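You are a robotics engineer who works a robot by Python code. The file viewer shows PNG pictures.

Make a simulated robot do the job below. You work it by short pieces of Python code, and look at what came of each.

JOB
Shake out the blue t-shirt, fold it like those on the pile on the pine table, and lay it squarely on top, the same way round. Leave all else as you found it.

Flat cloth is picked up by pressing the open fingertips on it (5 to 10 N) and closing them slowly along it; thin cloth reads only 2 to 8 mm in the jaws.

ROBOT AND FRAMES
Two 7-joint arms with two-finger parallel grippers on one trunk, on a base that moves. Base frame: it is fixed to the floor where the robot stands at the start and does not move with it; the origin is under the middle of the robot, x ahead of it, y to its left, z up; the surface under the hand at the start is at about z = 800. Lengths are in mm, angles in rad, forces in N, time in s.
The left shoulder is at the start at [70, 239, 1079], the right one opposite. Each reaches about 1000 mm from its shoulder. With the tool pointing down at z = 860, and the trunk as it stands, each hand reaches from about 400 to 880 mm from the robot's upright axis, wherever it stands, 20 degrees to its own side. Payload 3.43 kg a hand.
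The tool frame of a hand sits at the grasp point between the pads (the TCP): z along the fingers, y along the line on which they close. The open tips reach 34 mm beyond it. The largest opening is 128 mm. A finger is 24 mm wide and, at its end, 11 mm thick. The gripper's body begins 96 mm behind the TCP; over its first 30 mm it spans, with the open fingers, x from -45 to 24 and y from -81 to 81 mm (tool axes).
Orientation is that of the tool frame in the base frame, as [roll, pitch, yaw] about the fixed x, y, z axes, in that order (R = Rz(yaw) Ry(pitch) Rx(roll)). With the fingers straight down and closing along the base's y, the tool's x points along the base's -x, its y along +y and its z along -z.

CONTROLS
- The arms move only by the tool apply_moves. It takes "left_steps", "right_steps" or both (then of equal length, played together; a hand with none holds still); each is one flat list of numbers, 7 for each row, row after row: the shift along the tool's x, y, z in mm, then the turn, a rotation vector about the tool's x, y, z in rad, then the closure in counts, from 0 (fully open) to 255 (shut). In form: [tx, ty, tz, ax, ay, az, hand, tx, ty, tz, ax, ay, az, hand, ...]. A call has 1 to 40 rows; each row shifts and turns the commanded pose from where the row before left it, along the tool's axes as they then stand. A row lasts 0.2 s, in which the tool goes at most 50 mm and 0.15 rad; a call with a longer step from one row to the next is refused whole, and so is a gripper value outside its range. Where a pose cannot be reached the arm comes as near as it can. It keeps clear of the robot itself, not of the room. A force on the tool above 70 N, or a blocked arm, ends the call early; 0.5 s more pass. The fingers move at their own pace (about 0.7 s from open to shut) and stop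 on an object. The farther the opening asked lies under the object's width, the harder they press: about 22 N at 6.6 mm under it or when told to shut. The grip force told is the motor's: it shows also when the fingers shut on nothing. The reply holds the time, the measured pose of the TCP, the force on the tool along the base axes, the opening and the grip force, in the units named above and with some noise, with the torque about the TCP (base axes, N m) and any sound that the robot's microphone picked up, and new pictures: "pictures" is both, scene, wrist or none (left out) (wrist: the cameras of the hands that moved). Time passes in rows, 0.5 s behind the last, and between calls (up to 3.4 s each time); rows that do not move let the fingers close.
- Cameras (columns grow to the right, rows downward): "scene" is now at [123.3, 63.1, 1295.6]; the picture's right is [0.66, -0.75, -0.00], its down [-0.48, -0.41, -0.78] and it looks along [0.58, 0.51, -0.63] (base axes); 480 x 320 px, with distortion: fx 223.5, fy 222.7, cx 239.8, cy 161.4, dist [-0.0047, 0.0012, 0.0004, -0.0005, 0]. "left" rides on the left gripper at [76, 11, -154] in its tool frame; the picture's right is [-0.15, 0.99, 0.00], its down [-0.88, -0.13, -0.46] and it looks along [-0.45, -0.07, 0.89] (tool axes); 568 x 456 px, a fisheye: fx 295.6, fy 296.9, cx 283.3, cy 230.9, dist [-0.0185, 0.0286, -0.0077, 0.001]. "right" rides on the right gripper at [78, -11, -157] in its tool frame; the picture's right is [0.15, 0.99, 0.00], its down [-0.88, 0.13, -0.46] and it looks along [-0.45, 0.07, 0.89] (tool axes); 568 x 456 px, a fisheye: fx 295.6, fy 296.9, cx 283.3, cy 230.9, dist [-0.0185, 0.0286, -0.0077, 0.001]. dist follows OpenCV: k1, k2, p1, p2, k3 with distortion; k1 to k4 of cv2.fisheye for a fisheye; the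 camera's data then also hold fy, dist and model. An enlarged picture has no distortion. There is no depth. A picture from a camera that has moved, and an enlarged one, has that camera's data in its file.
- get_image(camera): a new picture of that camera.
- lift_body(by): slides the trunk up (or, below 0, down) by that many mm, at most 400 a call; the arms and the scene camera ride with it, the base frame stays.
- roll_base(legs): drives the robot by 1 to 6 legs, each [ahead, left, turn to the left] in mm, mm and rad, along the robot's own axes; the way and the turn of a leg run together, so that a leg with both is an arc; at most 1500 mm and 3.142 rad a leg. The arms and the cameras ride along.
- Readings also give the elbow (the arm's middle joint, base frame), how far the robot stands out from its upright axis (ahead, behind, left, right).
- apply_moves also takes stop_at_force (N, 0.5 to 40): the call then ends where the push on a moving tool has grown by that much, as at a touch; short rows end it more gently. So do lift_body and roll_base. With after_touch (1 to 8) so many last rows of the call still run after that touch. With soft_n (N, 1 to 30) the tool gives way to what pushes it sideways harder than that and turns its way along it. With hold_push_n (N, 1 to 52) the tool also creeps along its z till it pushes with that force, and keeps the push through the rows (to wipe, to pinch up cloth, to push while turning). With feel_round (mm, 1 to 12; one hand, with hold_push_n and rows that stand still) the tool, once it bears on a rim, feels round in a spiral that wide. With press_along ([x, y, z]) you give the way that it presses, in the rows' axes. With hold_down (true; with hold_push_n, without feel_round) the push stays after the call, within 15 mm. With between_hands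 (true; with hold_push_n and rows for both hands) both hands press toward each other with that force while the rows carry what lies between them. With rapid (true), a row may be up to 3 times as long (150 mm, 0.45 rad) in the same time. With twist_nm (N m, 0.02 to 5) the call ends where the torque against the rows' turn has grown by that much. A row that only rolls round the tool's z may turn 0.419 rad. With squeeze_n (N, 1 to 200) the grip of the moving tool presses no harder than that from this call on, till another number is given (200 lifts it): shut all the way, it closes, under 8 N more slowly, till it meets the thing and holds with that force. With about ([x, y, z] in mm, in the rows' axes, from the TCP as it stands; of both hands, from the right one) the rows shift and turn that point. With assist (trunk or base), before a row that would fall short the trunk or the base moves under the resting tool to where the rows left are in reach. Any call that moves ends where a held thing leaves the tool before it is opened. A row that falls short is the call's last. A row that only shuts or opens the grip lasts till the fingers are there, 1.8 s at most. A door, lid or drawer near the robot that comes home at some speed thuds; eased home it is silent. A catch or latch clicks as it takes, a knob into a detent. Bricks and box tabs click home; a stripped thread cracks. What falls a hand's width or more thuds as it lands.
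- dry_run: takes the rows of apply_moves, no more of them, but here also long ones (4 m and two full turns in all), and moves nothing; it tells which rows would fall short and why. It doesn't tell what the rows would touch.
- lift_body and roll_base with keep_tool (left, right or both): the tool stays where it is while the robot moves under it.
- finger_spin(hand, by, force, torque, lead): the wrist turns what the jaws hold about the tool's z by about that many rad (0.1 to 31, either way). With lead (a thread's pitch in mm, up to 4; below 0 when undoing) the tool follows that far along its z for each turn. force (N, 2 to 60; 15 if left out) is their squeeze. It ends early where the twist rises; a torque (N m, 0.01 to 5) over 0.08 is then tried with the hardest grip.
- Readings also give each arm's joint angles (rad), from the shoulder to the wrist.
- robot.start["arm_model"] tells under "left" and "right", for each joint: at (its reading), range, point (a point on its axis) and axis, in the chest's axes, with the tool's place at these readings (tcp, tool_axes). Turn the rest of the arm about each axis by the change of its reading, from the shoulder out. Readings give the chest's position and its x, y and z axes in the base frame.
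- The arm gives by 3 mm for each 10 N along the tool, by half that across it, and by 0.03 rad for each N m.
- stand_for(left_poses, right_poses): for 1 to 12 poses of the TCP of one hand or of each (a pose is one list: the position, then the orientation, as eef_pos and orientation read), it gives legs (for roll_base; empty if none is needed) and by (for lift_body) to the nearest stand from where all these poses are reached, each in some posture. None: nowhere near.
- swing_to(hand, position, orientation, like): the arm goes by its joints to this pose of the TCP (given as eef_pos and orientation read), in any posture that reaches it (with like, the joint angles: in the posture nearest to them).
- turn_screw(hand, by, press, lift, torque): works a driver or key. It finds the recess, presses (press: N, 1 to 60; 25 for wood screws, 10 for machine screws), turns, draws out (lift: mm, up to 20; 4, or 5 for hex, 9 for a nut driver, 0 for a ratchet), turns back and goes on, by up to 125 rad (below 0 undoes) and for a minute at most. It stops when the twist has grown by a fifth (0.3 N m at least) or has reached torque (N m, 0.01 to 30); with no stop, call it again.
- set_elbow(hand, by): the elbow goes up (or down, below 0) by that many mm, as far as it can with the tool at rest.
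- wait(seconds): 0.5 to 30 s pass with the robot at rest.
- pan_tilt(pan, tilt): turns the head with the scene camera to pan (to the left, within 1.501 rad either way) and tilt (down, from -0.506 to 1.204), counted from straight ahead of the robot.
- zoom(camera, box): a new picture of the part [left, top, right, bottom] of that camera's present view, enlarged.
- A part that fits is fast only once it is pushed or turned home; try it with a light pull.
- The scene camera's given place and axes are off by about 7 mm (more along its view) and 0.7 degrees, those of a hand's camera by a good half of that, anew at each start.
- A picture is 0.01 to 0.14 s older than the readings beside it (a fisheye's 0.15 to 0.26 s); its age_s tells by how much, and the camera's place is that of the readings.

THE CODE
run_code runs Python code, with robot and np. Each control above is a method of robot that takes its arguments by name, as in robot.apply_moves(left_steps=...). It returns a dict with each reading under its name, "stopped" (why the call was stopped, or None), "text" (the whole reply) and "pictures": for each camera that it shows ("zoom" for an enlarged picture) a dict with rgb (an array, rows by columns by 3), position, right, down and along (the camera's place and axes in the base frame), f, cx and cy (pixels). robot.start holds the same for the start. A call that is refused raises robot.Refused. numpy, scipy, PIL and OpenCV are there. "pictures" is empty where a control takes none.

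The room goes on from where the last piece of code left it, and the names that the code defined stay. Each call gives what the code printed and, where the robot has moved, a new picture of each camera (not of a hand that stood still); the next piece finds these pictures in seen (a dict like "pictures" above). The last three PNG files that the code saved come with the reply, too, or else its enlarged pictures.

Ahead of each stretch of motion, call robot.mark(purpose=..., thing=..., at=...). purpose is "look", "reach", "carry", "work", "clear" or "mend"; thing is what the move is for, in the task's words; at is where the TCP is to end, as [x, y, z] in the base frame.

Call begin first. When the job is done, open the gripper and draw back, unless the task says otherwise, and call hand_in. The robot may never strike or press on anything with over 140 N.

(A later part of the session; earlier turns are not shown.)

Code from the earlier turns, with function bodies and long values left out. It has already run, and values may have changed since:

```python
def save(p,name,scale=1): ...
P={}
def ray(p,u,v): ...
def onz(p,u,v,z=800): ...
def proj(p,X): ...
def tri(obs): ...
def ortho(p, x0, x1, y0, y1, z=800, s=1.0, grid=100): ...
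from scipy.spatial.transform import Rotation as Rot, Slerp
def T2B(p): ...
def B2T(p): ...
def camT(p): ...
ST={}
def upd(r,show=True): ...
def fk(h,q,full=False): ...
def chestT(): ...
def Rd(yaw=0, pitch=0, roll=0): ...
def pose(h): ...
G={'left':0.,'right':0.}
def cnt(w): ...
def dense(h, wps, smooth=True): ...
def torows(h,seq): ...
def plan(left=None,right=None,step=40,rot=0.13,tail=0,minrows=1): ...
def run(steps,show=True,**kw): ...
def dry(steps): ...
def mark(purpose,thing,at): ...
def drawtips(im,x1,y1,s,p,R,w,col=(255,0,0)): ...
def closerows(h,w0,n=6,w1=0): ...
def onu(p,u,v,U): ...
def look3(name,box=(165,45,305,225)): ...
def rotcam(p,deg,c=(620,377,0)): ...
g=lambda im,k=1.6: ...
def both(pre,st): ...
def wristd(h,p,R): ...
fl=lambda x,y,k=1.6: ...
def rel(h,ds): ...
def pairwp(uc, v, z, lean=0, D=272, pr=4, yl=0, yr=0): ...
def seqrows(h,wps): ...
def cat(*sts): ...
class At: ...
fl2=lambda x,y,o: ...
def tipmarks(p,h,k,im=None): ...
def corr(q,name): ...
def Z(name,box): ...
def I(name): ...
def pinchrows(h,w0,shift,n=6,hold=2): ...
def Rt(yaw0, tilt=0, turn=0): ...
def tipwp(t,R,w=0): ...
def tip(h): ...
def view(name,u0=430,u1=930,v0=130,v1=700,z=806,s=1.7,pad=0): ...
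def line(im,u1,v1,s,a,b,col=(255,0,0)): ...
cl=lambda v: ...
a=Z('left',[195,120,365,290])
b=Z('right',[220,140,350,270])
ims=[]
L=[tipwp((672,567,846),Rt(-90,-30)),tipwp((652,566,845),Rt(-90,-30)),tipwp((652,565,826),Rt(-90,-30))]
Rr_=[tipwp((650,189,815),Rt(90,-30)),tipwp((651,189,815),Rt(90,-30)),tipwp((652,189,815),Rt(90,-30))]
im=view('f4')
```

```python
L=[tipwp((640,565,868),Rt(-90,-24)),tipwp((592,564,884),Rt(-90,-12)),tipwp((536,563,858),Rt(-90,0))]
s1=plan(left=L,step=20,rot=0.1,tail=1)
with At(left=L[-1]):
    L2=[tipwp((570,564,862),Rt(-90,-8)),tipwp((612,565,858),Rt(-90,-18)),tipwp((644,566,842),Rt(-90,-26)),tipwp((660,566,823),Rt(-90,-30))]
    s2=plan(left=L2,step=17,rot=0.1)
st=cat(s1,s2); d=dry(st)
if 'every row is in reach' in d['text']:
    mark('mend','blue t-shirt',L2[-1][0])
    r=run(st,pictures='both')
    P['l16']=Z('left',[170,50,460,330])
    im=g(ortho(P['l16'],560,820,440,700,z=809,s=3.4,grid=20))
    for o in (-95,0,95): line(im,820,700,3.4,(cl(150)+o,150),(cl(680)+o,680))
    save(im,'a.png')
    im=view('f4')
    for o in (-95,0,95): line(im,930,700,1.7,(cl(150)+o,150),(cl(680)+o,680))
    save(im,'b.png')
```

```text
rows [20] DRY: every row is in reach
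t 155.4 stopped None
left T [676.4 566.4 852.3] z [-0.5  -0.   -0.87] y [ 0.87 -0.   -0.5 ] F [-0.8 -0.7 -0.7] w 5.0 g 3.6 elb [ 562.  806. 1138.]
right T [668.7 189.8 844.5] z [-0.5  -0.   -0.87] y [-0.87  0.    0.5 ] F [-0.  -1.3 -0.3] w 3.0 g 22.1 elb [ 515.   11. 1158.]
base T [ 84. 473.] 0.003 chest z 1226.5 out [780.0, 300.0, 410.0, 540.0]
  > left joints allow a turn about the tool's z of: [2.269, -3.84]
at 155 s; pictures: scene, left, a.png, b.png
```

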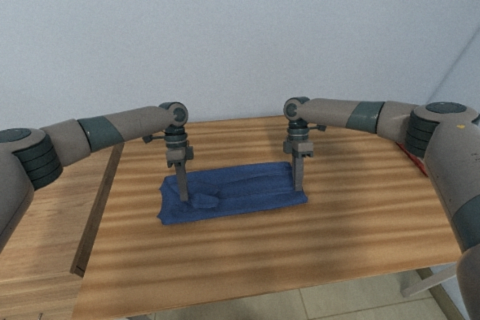

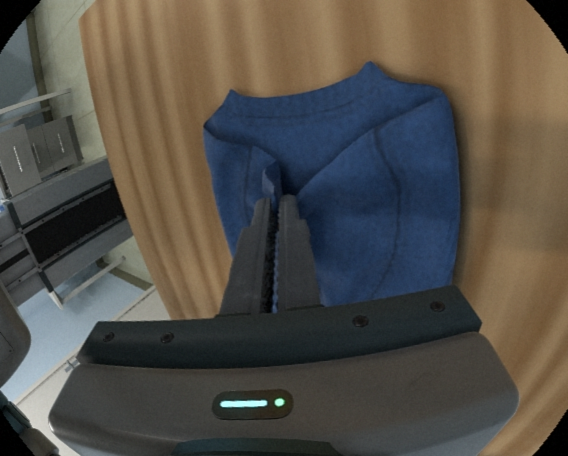

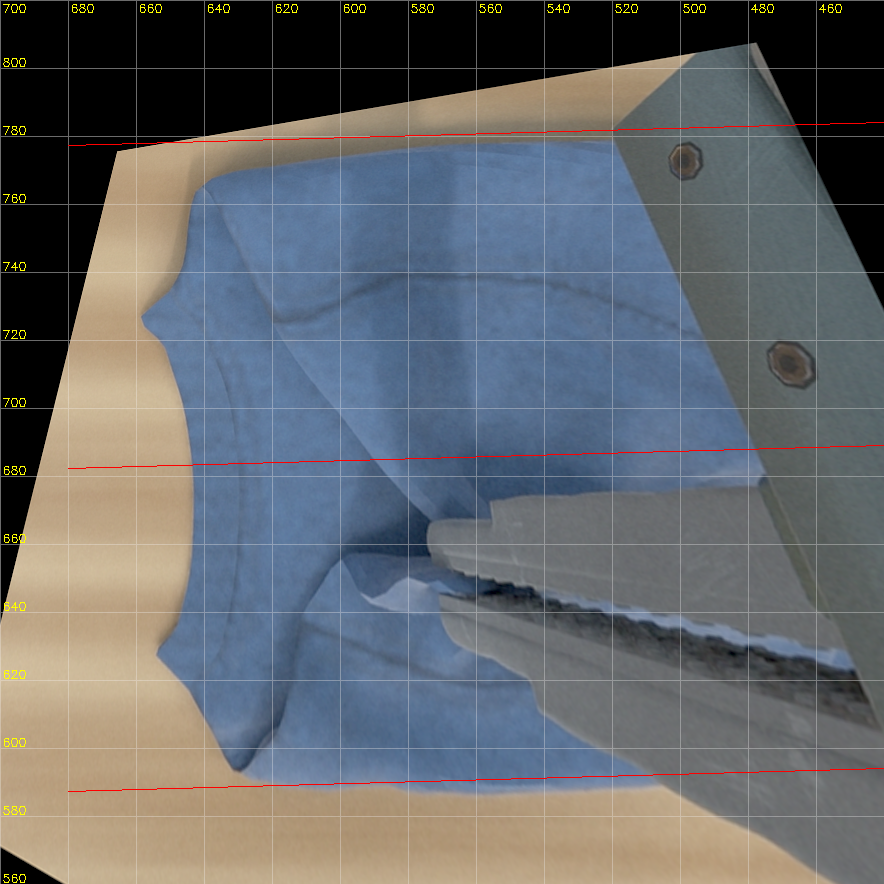

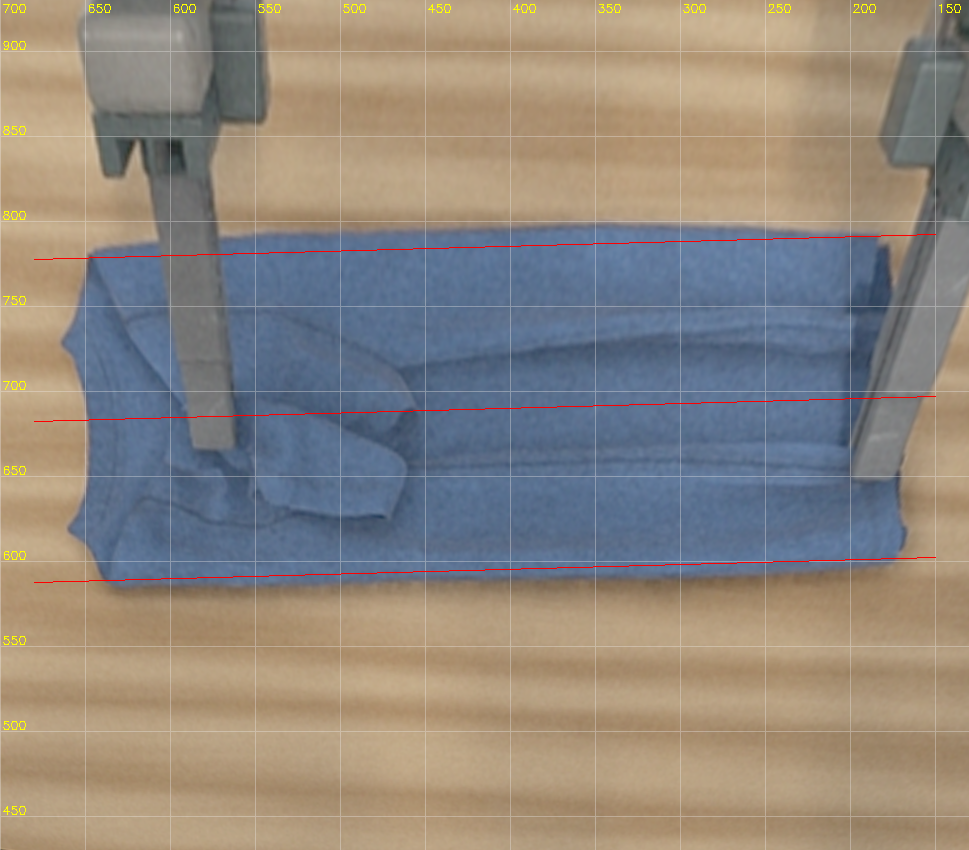

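```python
Ql=Rt(-90,-30); Qr=Rt(90,-30)
l0=[tipwp((661,566,823),Ql),tipwp((662,566,825),Ql,13),tipwp((665,566,828),Ql,19),tipwp((672,566,831),Ql,20),tipwp((683,566,836),Ql,20),tipwp((694,565,848),Ql,22)]
r0=[tipwp((656,189,814),Qr),tipwp((657,189,816),Qr,12),tipwp((661,189,818),Qr,18),tipwp((670,189,819),Qr,18),tipwp((683,189,821),Qr,18),tipwp((697,189,829),Qr,20)]
s1={'left_steps':seqrows('left',l0),'right_steps':seqrows('right',r0)}
with At(left=l0[-1],right=r0[-1]):
    s2=plan(left=[([685,555,915],Rt(-90,-16),28),([640,535,915],Rd(-90),34)],right=[([690,170,910],Rt(72,-16),26),([640,130,930],Rd(45),34)],step=30,rot=0.12)
st=cat(s1,s2); d=dry(st)
if 'every row is in reach' in d['text']:
    mark('clear','blue t-shirt',[640,535,915])
    r=run(st,pictures='both')
    im=view('f5')
    for o in (-95,0,95): line(im,930,700,1.7,(cl(150)+o,150),(cl(680)+o,680))
    save(im,'a.png')
    P['l17']=Z('left',[150,60,430,330])
    save(g(P['l17']['rgb']),'b.png',1.6)
    save(g(ortho(P['l17'],560,800,430,680,z=818,s=3.6,grid=20)),'c.png')
```

```text
rows [14, 14] DRY: every row is in reach
t 159.3 stopped None
left T [640.8 534.5 915.7] z [-0.01  0.   -1.  ] y [ 1.   -0.   -0.01] F [-0.3 -0.1 -0.3] w 34.6 g 0.1 elb [ 555.  860. 1200.]
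right T [639.2 129.2 929.6] z [ 0.    0.01 -1.  ] y [-0.71  0.7   0.  ] F [ 0.5 -0.6  0. ] w 35.0 g 0.0 elb [ 406. -115. 1224.]
base T [ 84. 473.] 0.003 chest z 1227.3 out [620.0, 300.0, 460.0, 660.0]
  > left joints allow a turn about the tool's z of: [2.793, -3.142]
  > right joints allow a turn about the tool's z of: [2.793, -3.142]
at 159 s; pictures: scene, right, left, a.png, b.png, c.png
```

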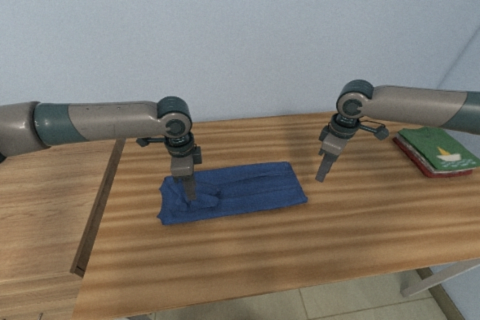

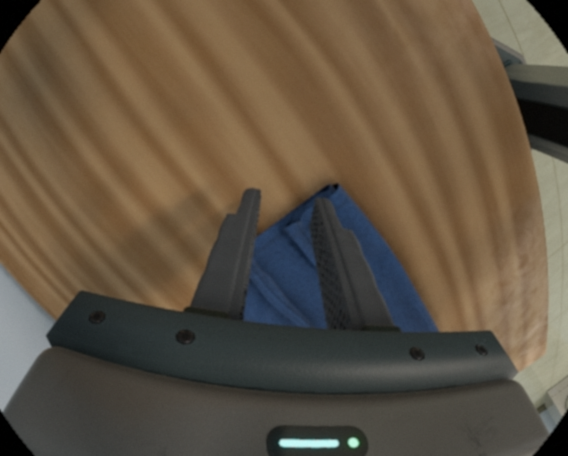

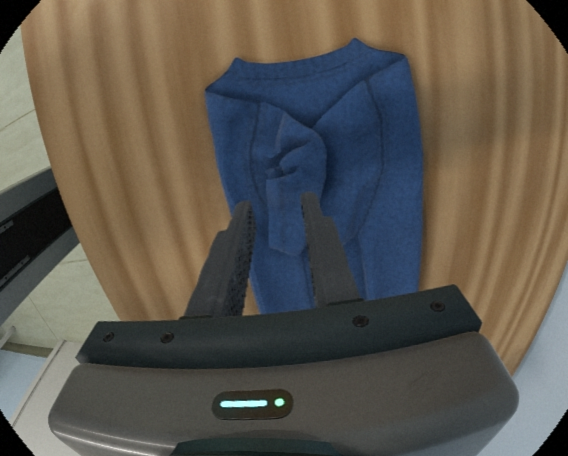

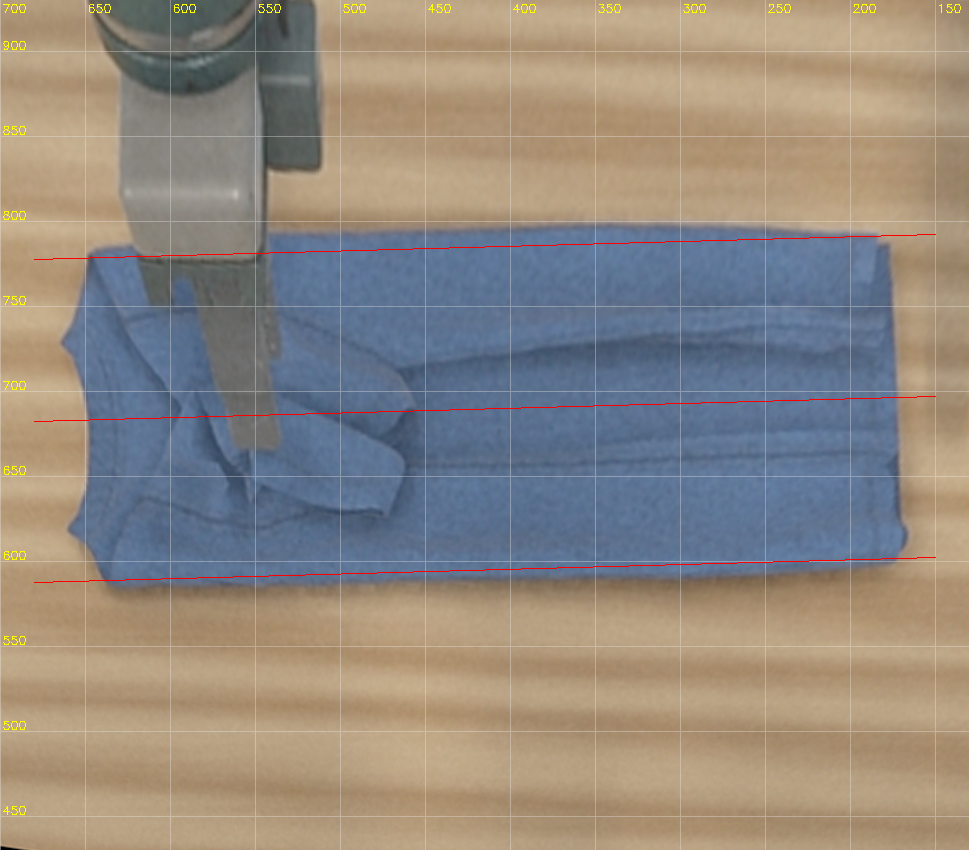

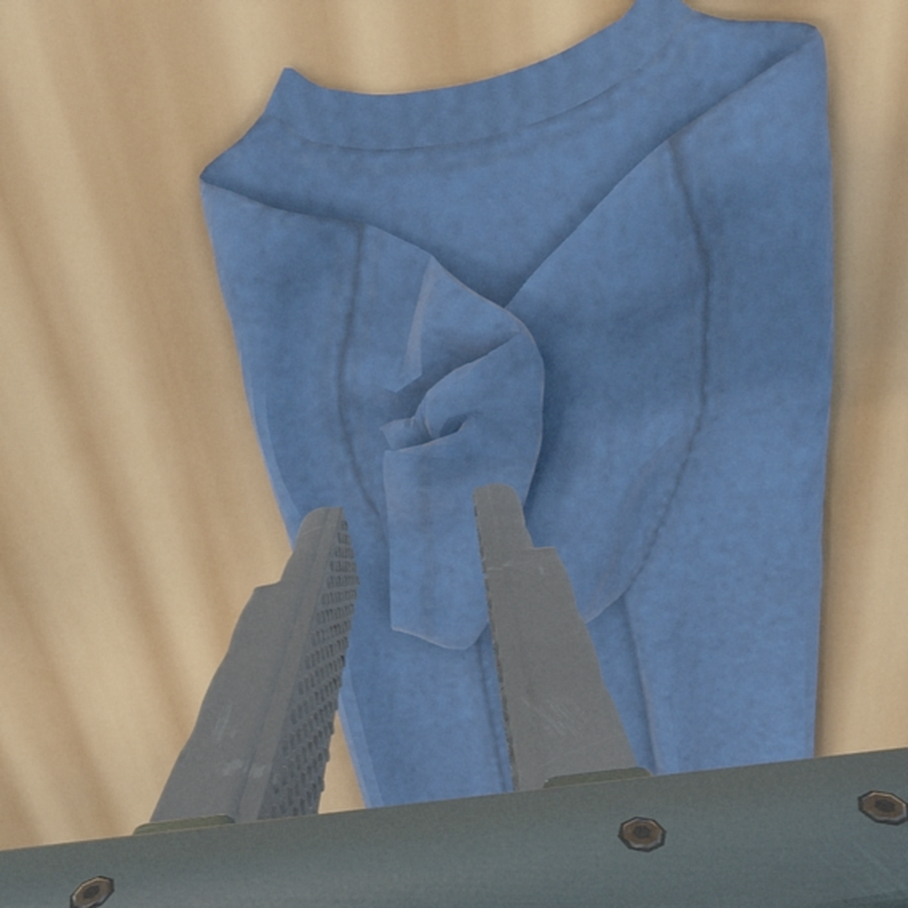

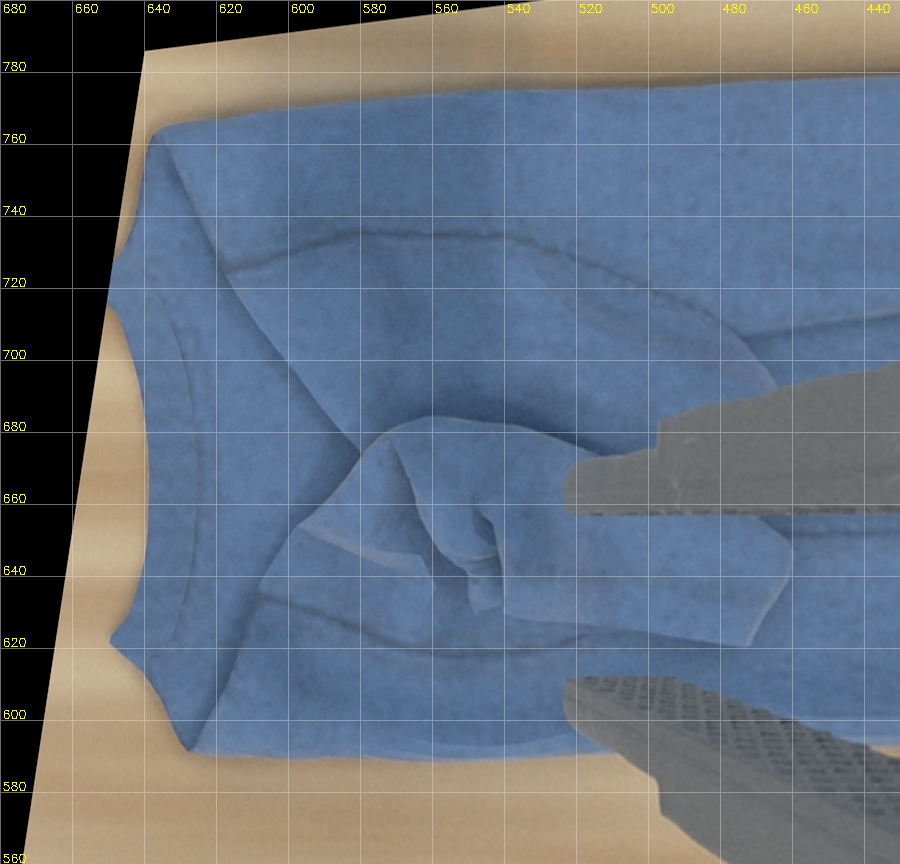

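```python
P['s17']=Z('scene',[160,180,229,226]); save(g(P['s17']['rgb']),'a.png',2)
P['l17b']=Z('left',[235,110,345,220]); save(g(P['l17b']['rgb']),'b.png',1.5)
P['r17']=Z('right',[420,200,560,330]); save(g(P['r17']['rgb']),'c.png',1.2)
```

```text
at 159 s; pictures: a.png, b.png, c.png
```

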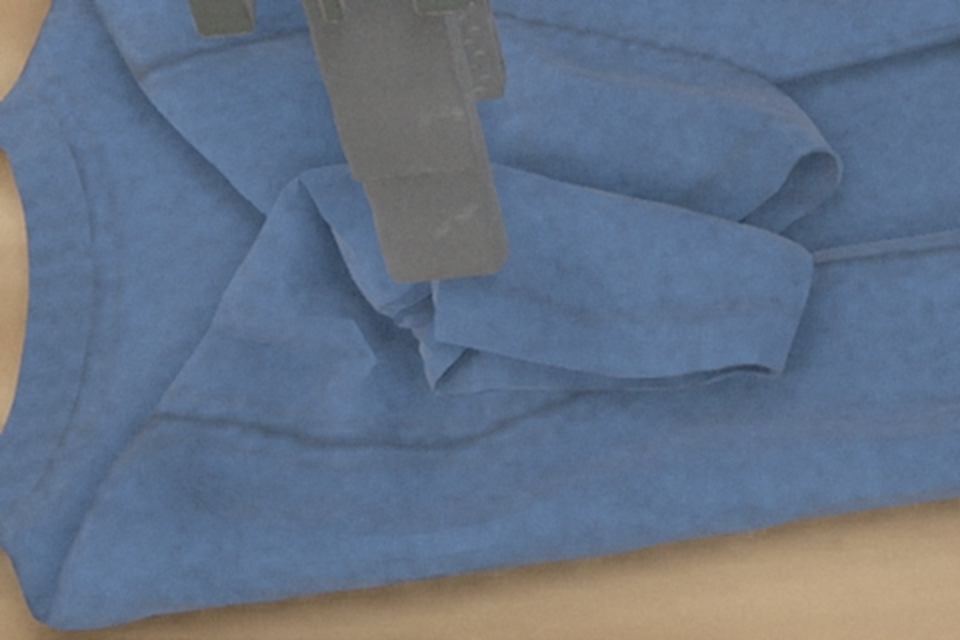

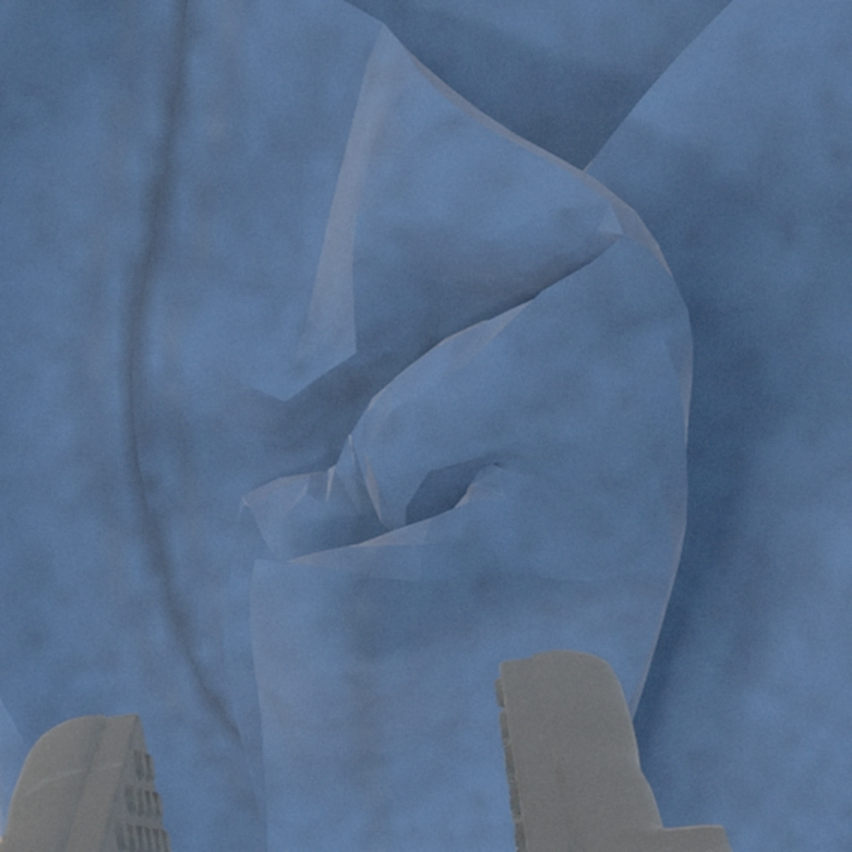

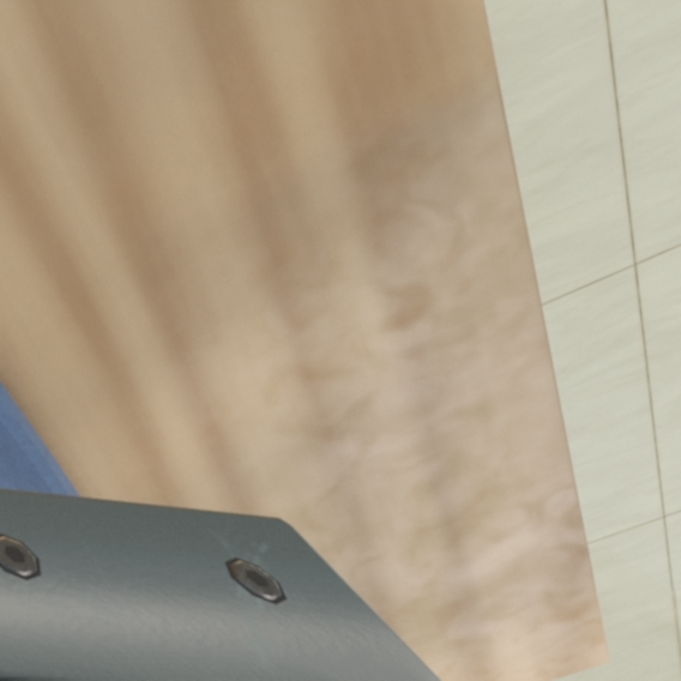

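```python
s17=P['s17']; lb=P['l17b']; l17=P['l17']
print('upper corner',tri([(s17,436/2,341/2),(lb,256/1.5,561/1.5)]))
print('lower corner',tri([(s17,434/2,391/2),(lb,243/1.5,499/1.5)]))
print('fold tip',tri([(s17,300/2,178/2),(lb,622/1.5,234/1.5)]))
print('underarm corner',tri([(s17,778/2,373/2),(l17,392/1.6,629/1.6)]))
print('shoulder',tri([(s17,155/2,413/2),(l17,361/1.6,224/1.6)]))
print('near corner',tri([(s17,48/2,622/2),(l17,201/1.6,178/1.6)]))
print('far shoulder',tri([(s17,140/2,80/2),(l17,669/1.6,140/1.6)]))
```

```text
upper corner (array([630.70335564, 545.74403035, 832.02546463]), [array([ 3.1, -2.4]), array([-6.2, -8.2])])
lower corner (array([628.62851307, 548.69815015, 815.1969633 ]), [array([ 3.3, -2.4]), array([-6.1, -8.3])])
fold tip (array([675.30147171, 576.35891232, 839.33822804]), [array([ 2.2, -1.6]), array([-4.6, -6.8])])
underarm corner (array([620.05598755, 471.36917385, 816.280997  ]), [array([ 0.6, -0.7]), array([-0.5, -0.6])])
shoulder (array([633.4330578 , 611.15923375, 813.37793296]), [array([ 5.8, -2.4]), array([-3. , -5.6])])
near corner (array([587.49238276, 631.62860063, 806.53133694]), [array([ 9.3, -2.8]), array([-4.7, -8.6])])
far shoulder (array([721.09309545, 618.2710525 , 826.37852746]), [array([ 3. , -1.6]), array([-1.7, -3.6])])
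at 159 s; pictures: none, as the robot has not moved
```

```python
mark('reach','blue t-shirt',[642,535,849])
st=plan(left=[([638,535,870],Rt(-90,0,-5),34),([638,535,849],Rt(-90,0,-5),34)],step=15)
with At(left=([638,535,849],Rt(-90,0,-5),34)): st['left_steps']+=pinchrows('left',34,[5,0,0],6,2)
r=run(st,pictures='wrist')
a=Z('left',[195,120,365,290]); save(g(a['rgb']),'c.png',1.2)
if ST['left_grip_width']>2:
    L=[tipwp((648,536,845),Rt(-90,-4,-8)),tipwp((675,537,864),Rt(-90,-14,-17)),tipwp((700,535,852),Rt(-90,-24,-24)),tipwp((710,533,832),Rt(-90,-30,-27))]
    st=plan(left=L,step=16,rot=0.1); d=dry(st)
    if 'every row is in reach' in d['text']:
        mark('work','blue t-shirt',L[-1][0])
        r=run(st,pictures='both')
        im=view('f6')
        for o in (-95,0,95): line(im,930,700,1.7,(cl(150)+o,150),(cl(680)+o,680))
        save(im,'a.png'); save(g(Z('scene',[150,165,240,225])['rgb']),'b.png',2)
```

```text
t 167.7 stopped None
left T [642.6 535.4 848.9] z [-0.    0.01 -1.  ] y [ 1.   -0.08 -0.  ] F [-0.8 -0.6  0.4] w 6.1 g 3.8 elb [ 553.  854. 1163.]
right T [639.5 129.2 929.6] z [ 0.    0.01 -1.  ] y [-0.71  0.7   0.  ] F [ 0.3 -0.6 -0.1] w 35.0 g 0.1 elb [ 406. -115. 1223.]
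base T [ 84. 473.] 0.003 chest z 1225.3 out [630.0, 300.0, 450.0, 660.0]
  > left joints allow a turn about the tool's z of: [2.618, -3.316]
rows [8] DRY: every row is in reach
t 169.9 stopped None
left T [725.2 524.5 861.5] z [-0.44  0.22 -0.87] y [ 0.77 -0.4  -0.5 ] F [-1.4 -1.  -1.4] w 5.8 g 3.8 elb [ 576.  686. 1151.]
right T [639.3 129.4 929.7] z [ 0.    0.01 -1.  ] y [-0.71  0.7   0.  ] F [ 0.6 -0.4  0.5] w 35.0 g 0.0 elb [ 406. -115. 1223.]
base T [ 84. 473.] 0.003 chest z 1225.3 out [810.0, 300.0, 300.0, 670.0]
  > left joints allow a turn about the tool's z of: [1.745, -4.363]
at 170 s; pictures: scene, left, c.png, a.png, b.png
```

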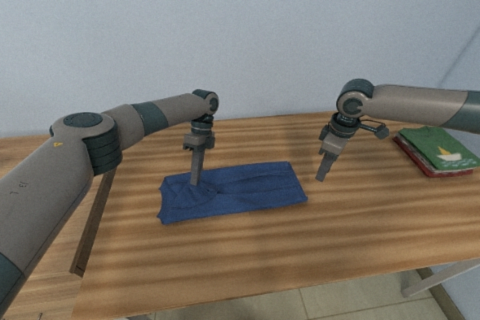

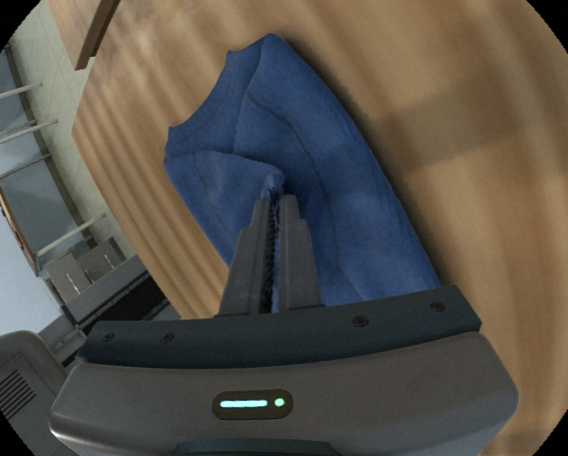

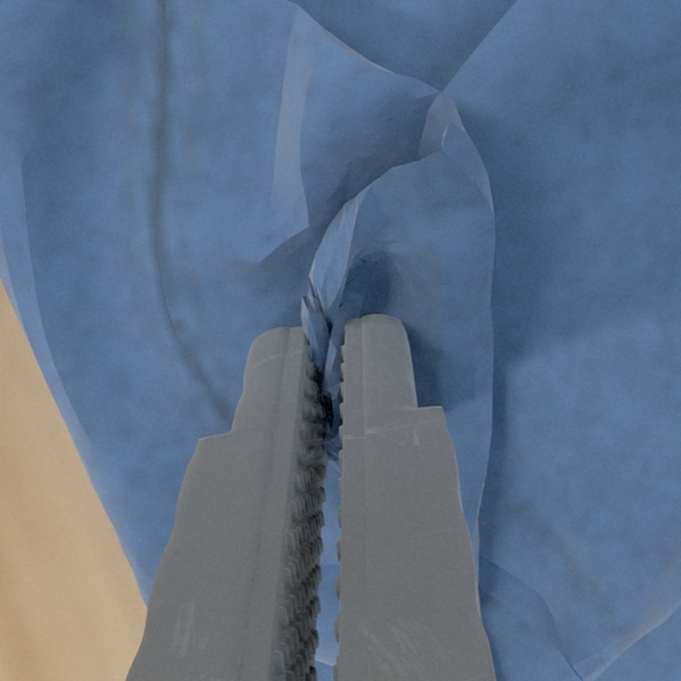

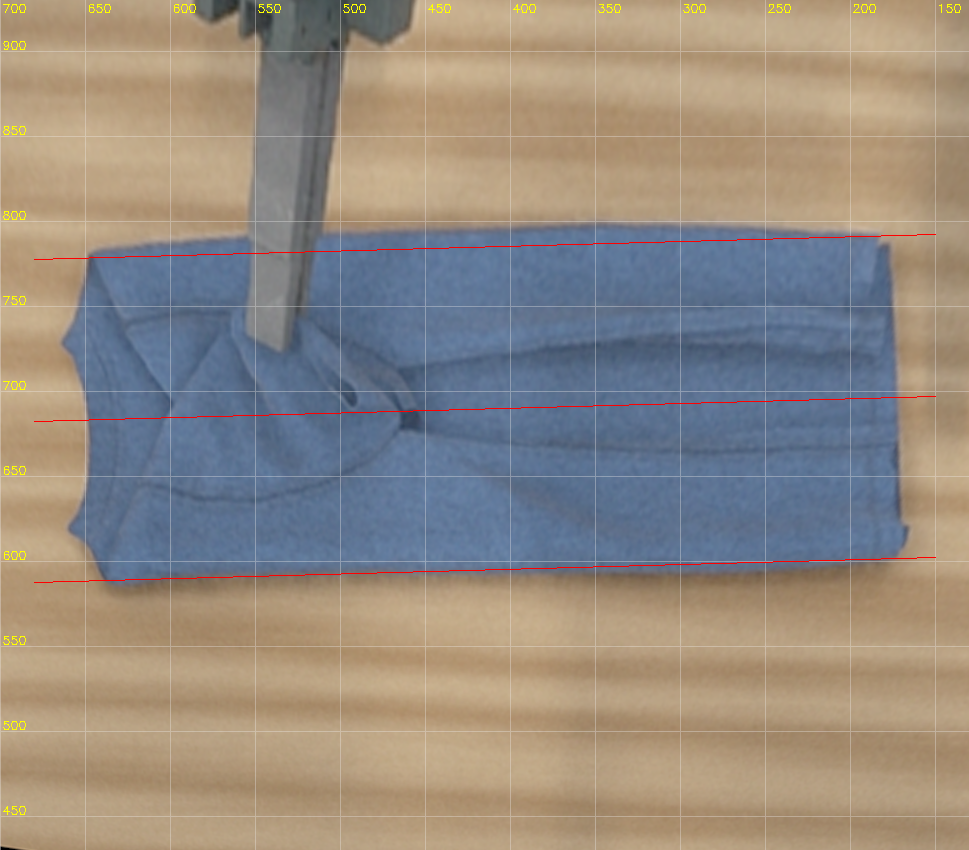

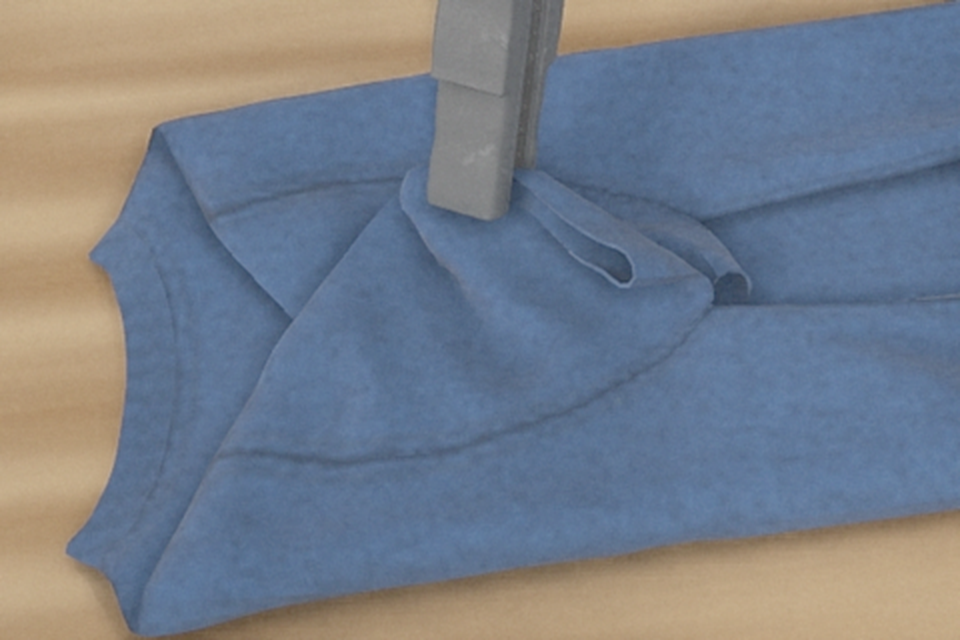

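```python
Ql=Rt(-90,-30,-27); e=np.array([np.cos(np.radians(-30)),np.sin(np.radians(-30)),0]); t0=np.array([709,533,828.])
l0=[tipwp(t0,Ql),tipwp(t0+e*1+[0,0,1],Ql,13),tipwp(t0+e*4+[0,0,3],Ql,19),tipwp(t0+e*12+[0,0,3],Ql,19),tipwp(t0+e*24+[0,0,3],Ql,19),tipwp(t0+e*36+[0,0,4],Ql,19),tipwp(t0+e*48+[0,0,14],Ql,22)]
s1={'left_steps':seqrows('left',l0),'right_steps':[0,0,0,0,0,0,G['right']]*len(l0)}
with At(left=l0[-1]):
    s2=plan(left=[([735,450,925],Rt(-90,-15,-55),30),([700,330,925],Rd(-178),36)],right=[([600,190,925],Rd(22),36),([545,230,920],Rd(2),36)],step=30,rot=0.13)
st=cat(s1,s2); d=dry(st)
if 'every row is in reach' in d['text']:
    mark('clear','blue t-shirt',[700,330,925])
    r=run(st,pictures='both')
    P['l18']=I('left'); P['r18']=I('right')
    save(g(Z('scene',[150,165,240,225])['rgb']),'b.png',2)
```

```text
rows [17, 17] DRY: left hand would fall short: row 7 (row 7: the arm is stretched; short by 15.0 mm and 0.0 rad; another posture of the arm reaches the last pose; with assist the robot looks for a place from which the rows are in reach)
at 170 s; pictures: scene
```

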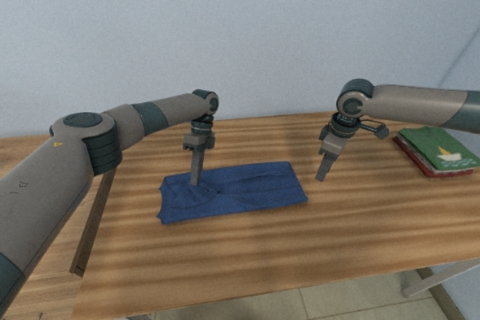

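```python
Q=lambda t:Rt(-90,t,-27)
l0=[tipwp(t0,Q(-30)),tipwp(t0+e*1+[0,0,1],Q(-29),13),tipwp(t0+e*4+[0,0,2],Q(-27),19),tipwp(t0+e*12+[0,0,2],Q(-24),19),tipwp(t0+e*24+[0,0,1],Q(-20),19),tipwp(t0+e*36+[0,0,2],Q(-16),19),tipwp(t0+e*48+[0,0,12],Q(-13),22)]
s1={'left_steps':seqrows('left',l0),'right_steps':[0,0,0,0,0,0,G['right']]*len(l0)}
with At(left=l0[-1]):
    s2=plan(left=[([740,440,920],Rt(-90,-6,-55),30),([698,275,900],Rd(-178),36)],right=[([580,190,915],Rd(22),36),([546,268,900],Rd(2),36)],step=30,rot=0.13)
st=cat(s1,s2); d=dry(st)
if 'every row is in reach' in d['text']:
    mark('clear','blue t-shirt',[698,275,900])
    r=run(st,False)
    P['l18']=I('left'); P['r18']=I('right')
    save(g(Z('scene',[150,165,240,225])['rgb']),'b.png',2)
    upd(r)
```

```text
rows [17, 17] DRY: every row is in reach
t 174.8 stopped None
left T [697.7 275.2 900.7] z [ 0. -0. -1.] y [ 0.03 -1.    0.  ] F [-0.8  0.   0. ] w 35.8 g 0.1 elb [ 562.  586. 1186.]
right T [546.7 267.9 899.5] z [-0.   -0.01 -1.  ] y [-0.03  1.   -0.01] F [ 0.2 -1.1 -0.2] w 35.0 g 0.0 elb [ 472.  -54. 1198.]
base T [ 84. 473.] 0.003 chest z 1226.0 out [720.0, 300.0, 310.0, 600.0]
  > left joints allow a turn about the tool's z of: [1.047, -4.887]
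  > right joints allow a turn about the tool's z of: [1.571, -4.363]
at 175 s; pictures: scene, right, left, b.png
```

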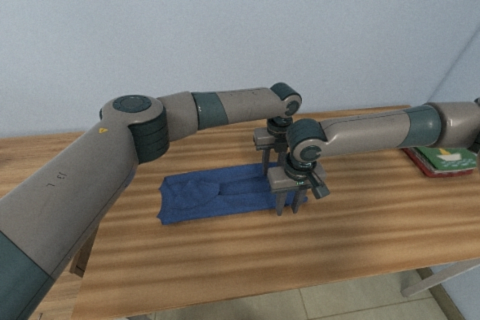

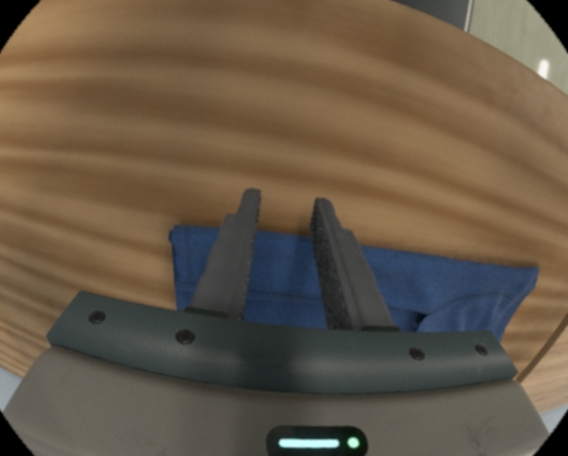

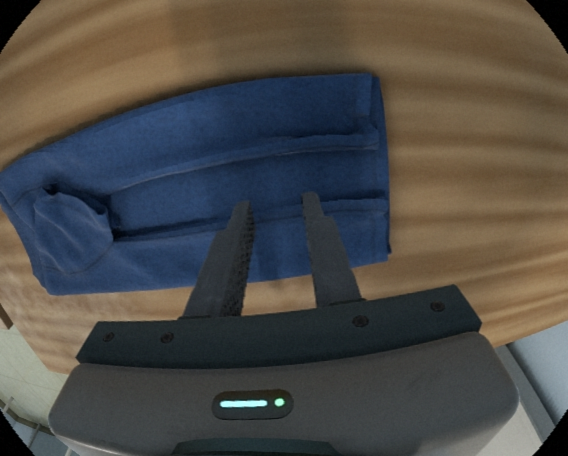

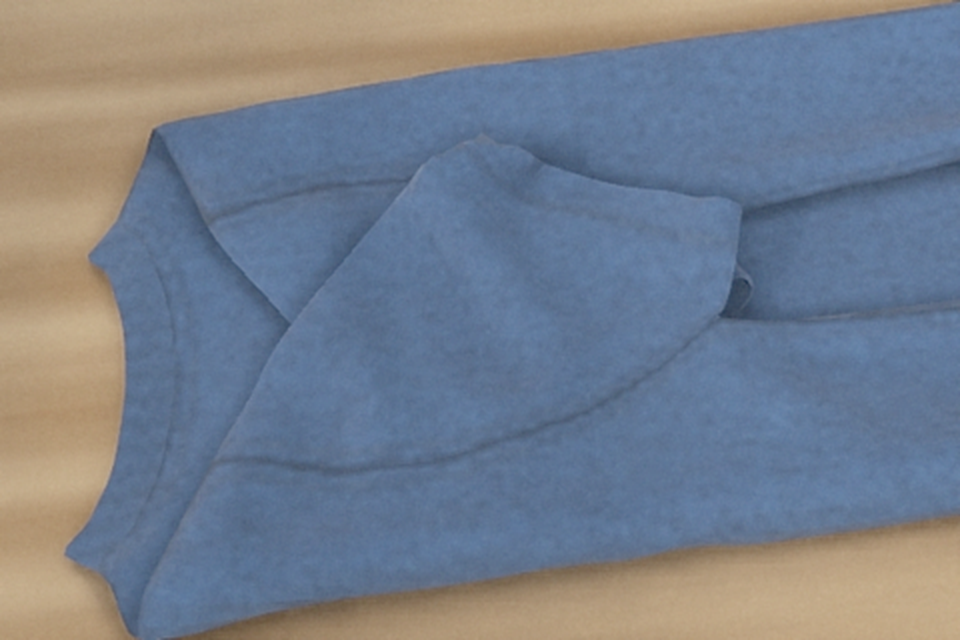

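```python
mark('reach','blue t-shirt',[774,192,900])
r=upd(robot.roll_base(legs=[[76,-83,0]]))
P['l19']=Z('left',[130,70,430,330]); P['r19']=Z('right',[150,100,450,330])
P['l19f']=I('left'); P['r19f']=I('right')
a=g(ortho(P['l19'],570,830,130,290,z=808,s=3.6,grid=20)); b=g(ortho(P['r19'],570,830,130,290,z=808,s=3.6,grid=20))
save(np.hstack([a,b]),'a.png')
save(np.vstack([g(ortho(P[k],560,830,130,700,z=810,s=2,grid=50)) for k in ('l19f','r19f')]),'b.png')
```

```text
t 176.4 stopped None
left T [775.1 191.2 899.6] z [-0.  0. -1.] y [ 0.03 -1.   -0.  ] F [-0.9  0.3 -0.6] w 35.8 g 0.1 elb [ 639.  502. 1186.]
right T [624.6 184.  898.5] z [-0.01 -0.01 -1.  ] y [-0.03  1.   -0.01] F [ 0.  -0.5 -0.1] w 35.0 g 0.0 elb [ 549. -136. 1197.]
base T [159. 388.] -0.002 chest z 1225.9 out [720.0, 300.0, 310.0, 600.0]
at 176 s; pictures: scene, right, left, a.png, b.png
```

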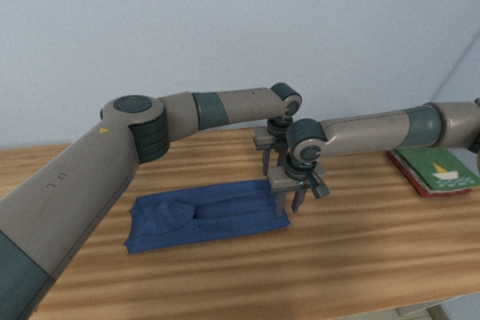

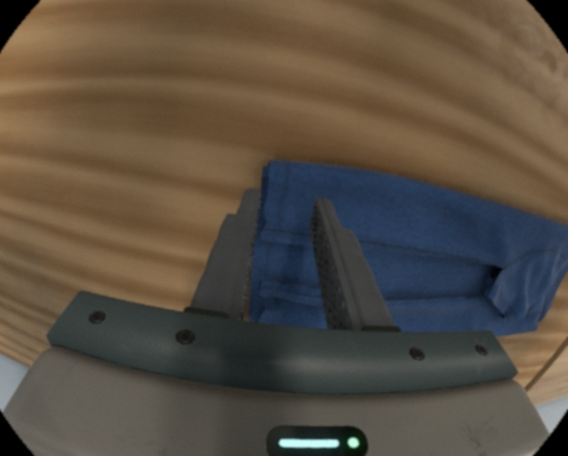

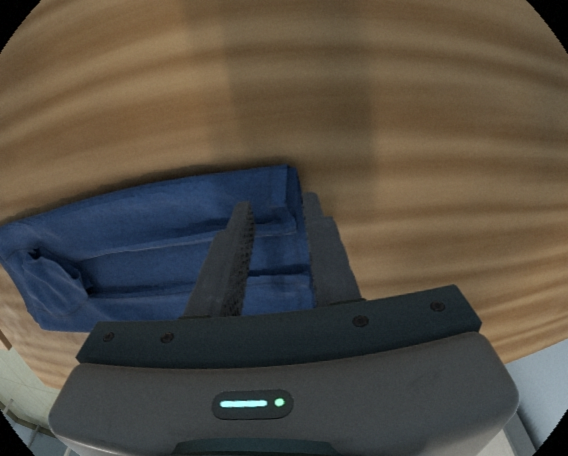

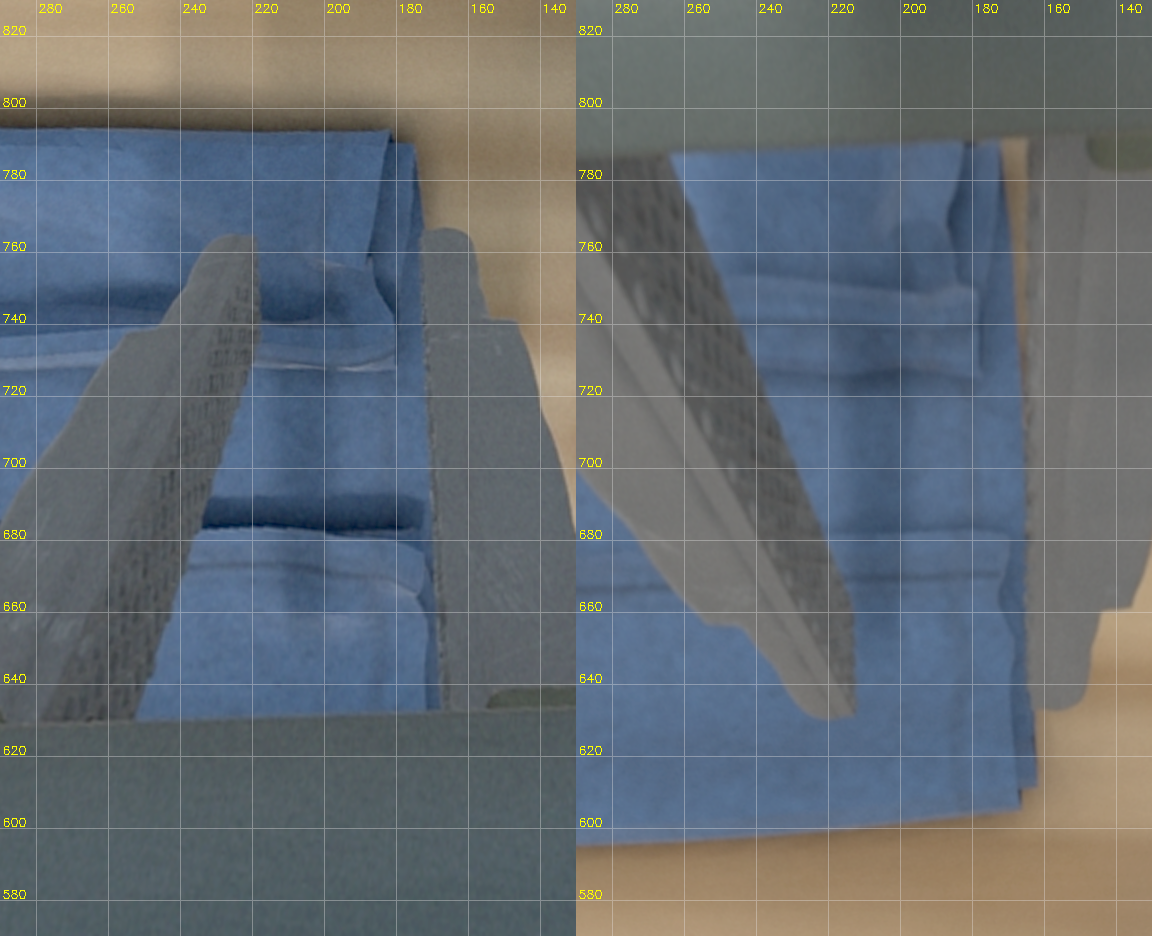

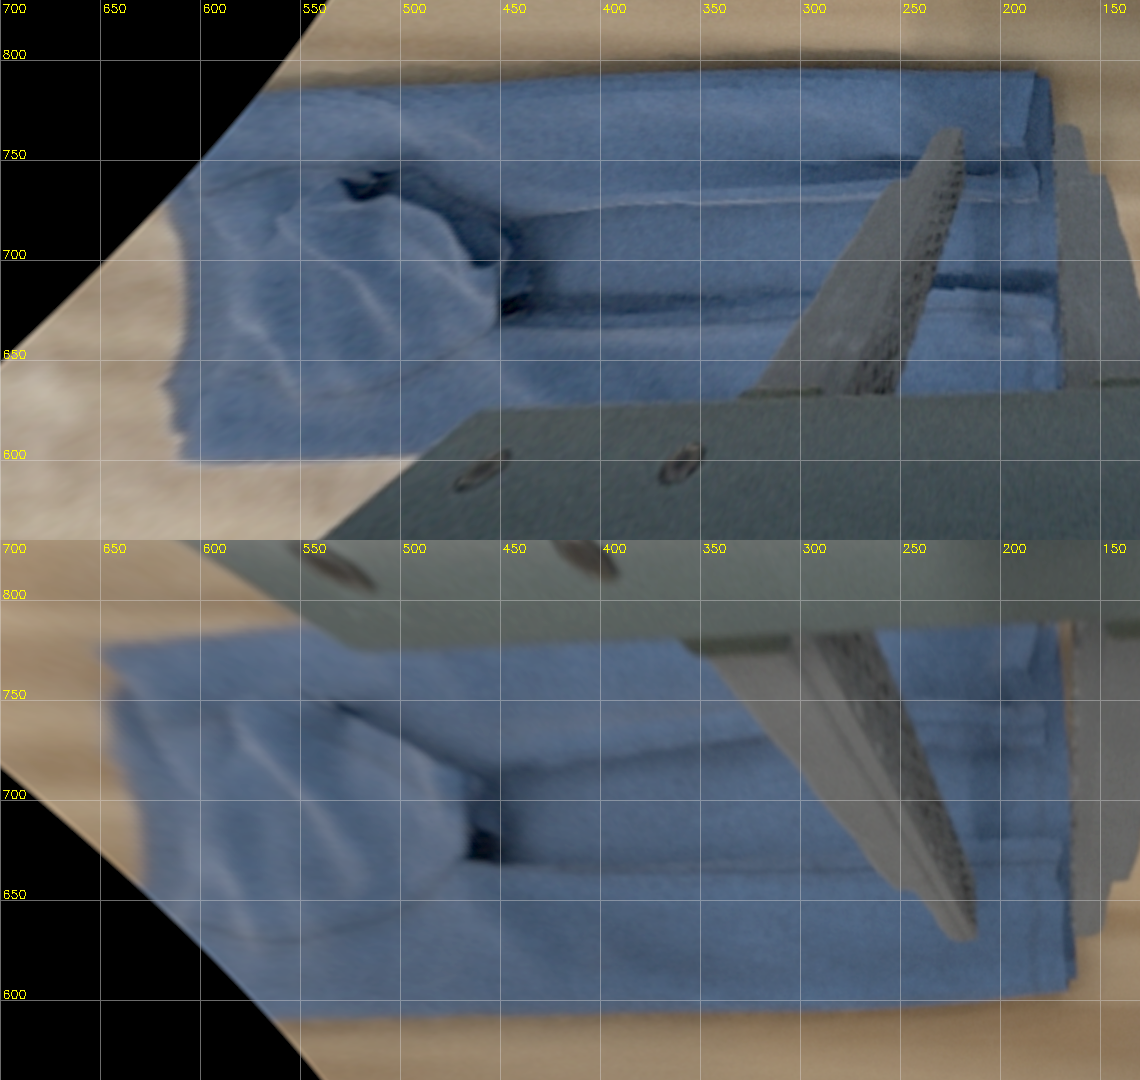

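```python
def Rv(yaw0,tv=0,tu=0,turn=0):
    # tool down at yaw0; fingers tilted toward +v by tv and toward +u by tu; then turned about the vertical
    return Rot.from_euler('z',turn,degrees=True).as_matrix()@Rot.from_euler('y',-tu,degrees=True).as_matrix()@Rot.from_euler('x',tv,degrees=True).as_matrix()@Rd(yaw0)
Ql=Rv(180,3,0,3); Qr=Rv(0,3,0,3)
mark('reach','blue t-shirt',[770,188,838])
st=plan(left=[tipwp((770,190,825),Ql,40),tipwp((770,190,811),Ql,40)],right=[tipwp((625,179,825),Qr,38),tipwp((625,179,811),Qr,38)],step=15)
d=dry(st)
if 'every row is in reach' in d['text']:
    r=run(st,False)
    st=plan(left=[tipwp((770,190,802),Ql,40)],right=[tipwp((625,179,802),Qr,38)],step=1.5)
    r=run(st,stop_at_force=3,pictures='wrist')
    a=Z('left',[215,140,345,270]); b=Z('right',[220,140,350,270]); save(g(np.hstack([a['rgb'],b['rgb']])),'a.png',1.2)
```

```text
rows [4, 4] DRY: every row is in reach
t 180.3 stopped None
left T [770.  188.1 837.2] z [-0.    0.06 -1.  ] y [ 0.06 -1.   -0.06] F [-0.5  0.1  2.1] w 38.9 g 0.2 elb [ 623.  475. 1147.]
right T [624.8 177.1 837.5] z [-0.    0.05 -1.  ] y [-0.05  1.    0.05] F [ 0.2 -0.4  2.5] w 38.1 g 0.1 elb [ 531. -149. 1159.]
base T [159. 388.] -0.002 chest z 1226.1 out [710.0, 300.0, 310.0, 620.0]
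  > left joints allow a turn about the tool's z of: [1.047, -4.887]
  > right joints allow a turn about the tool's z of: [1.745, -4.538]
at 180 s; pictures: scene, right, left, a.png
```

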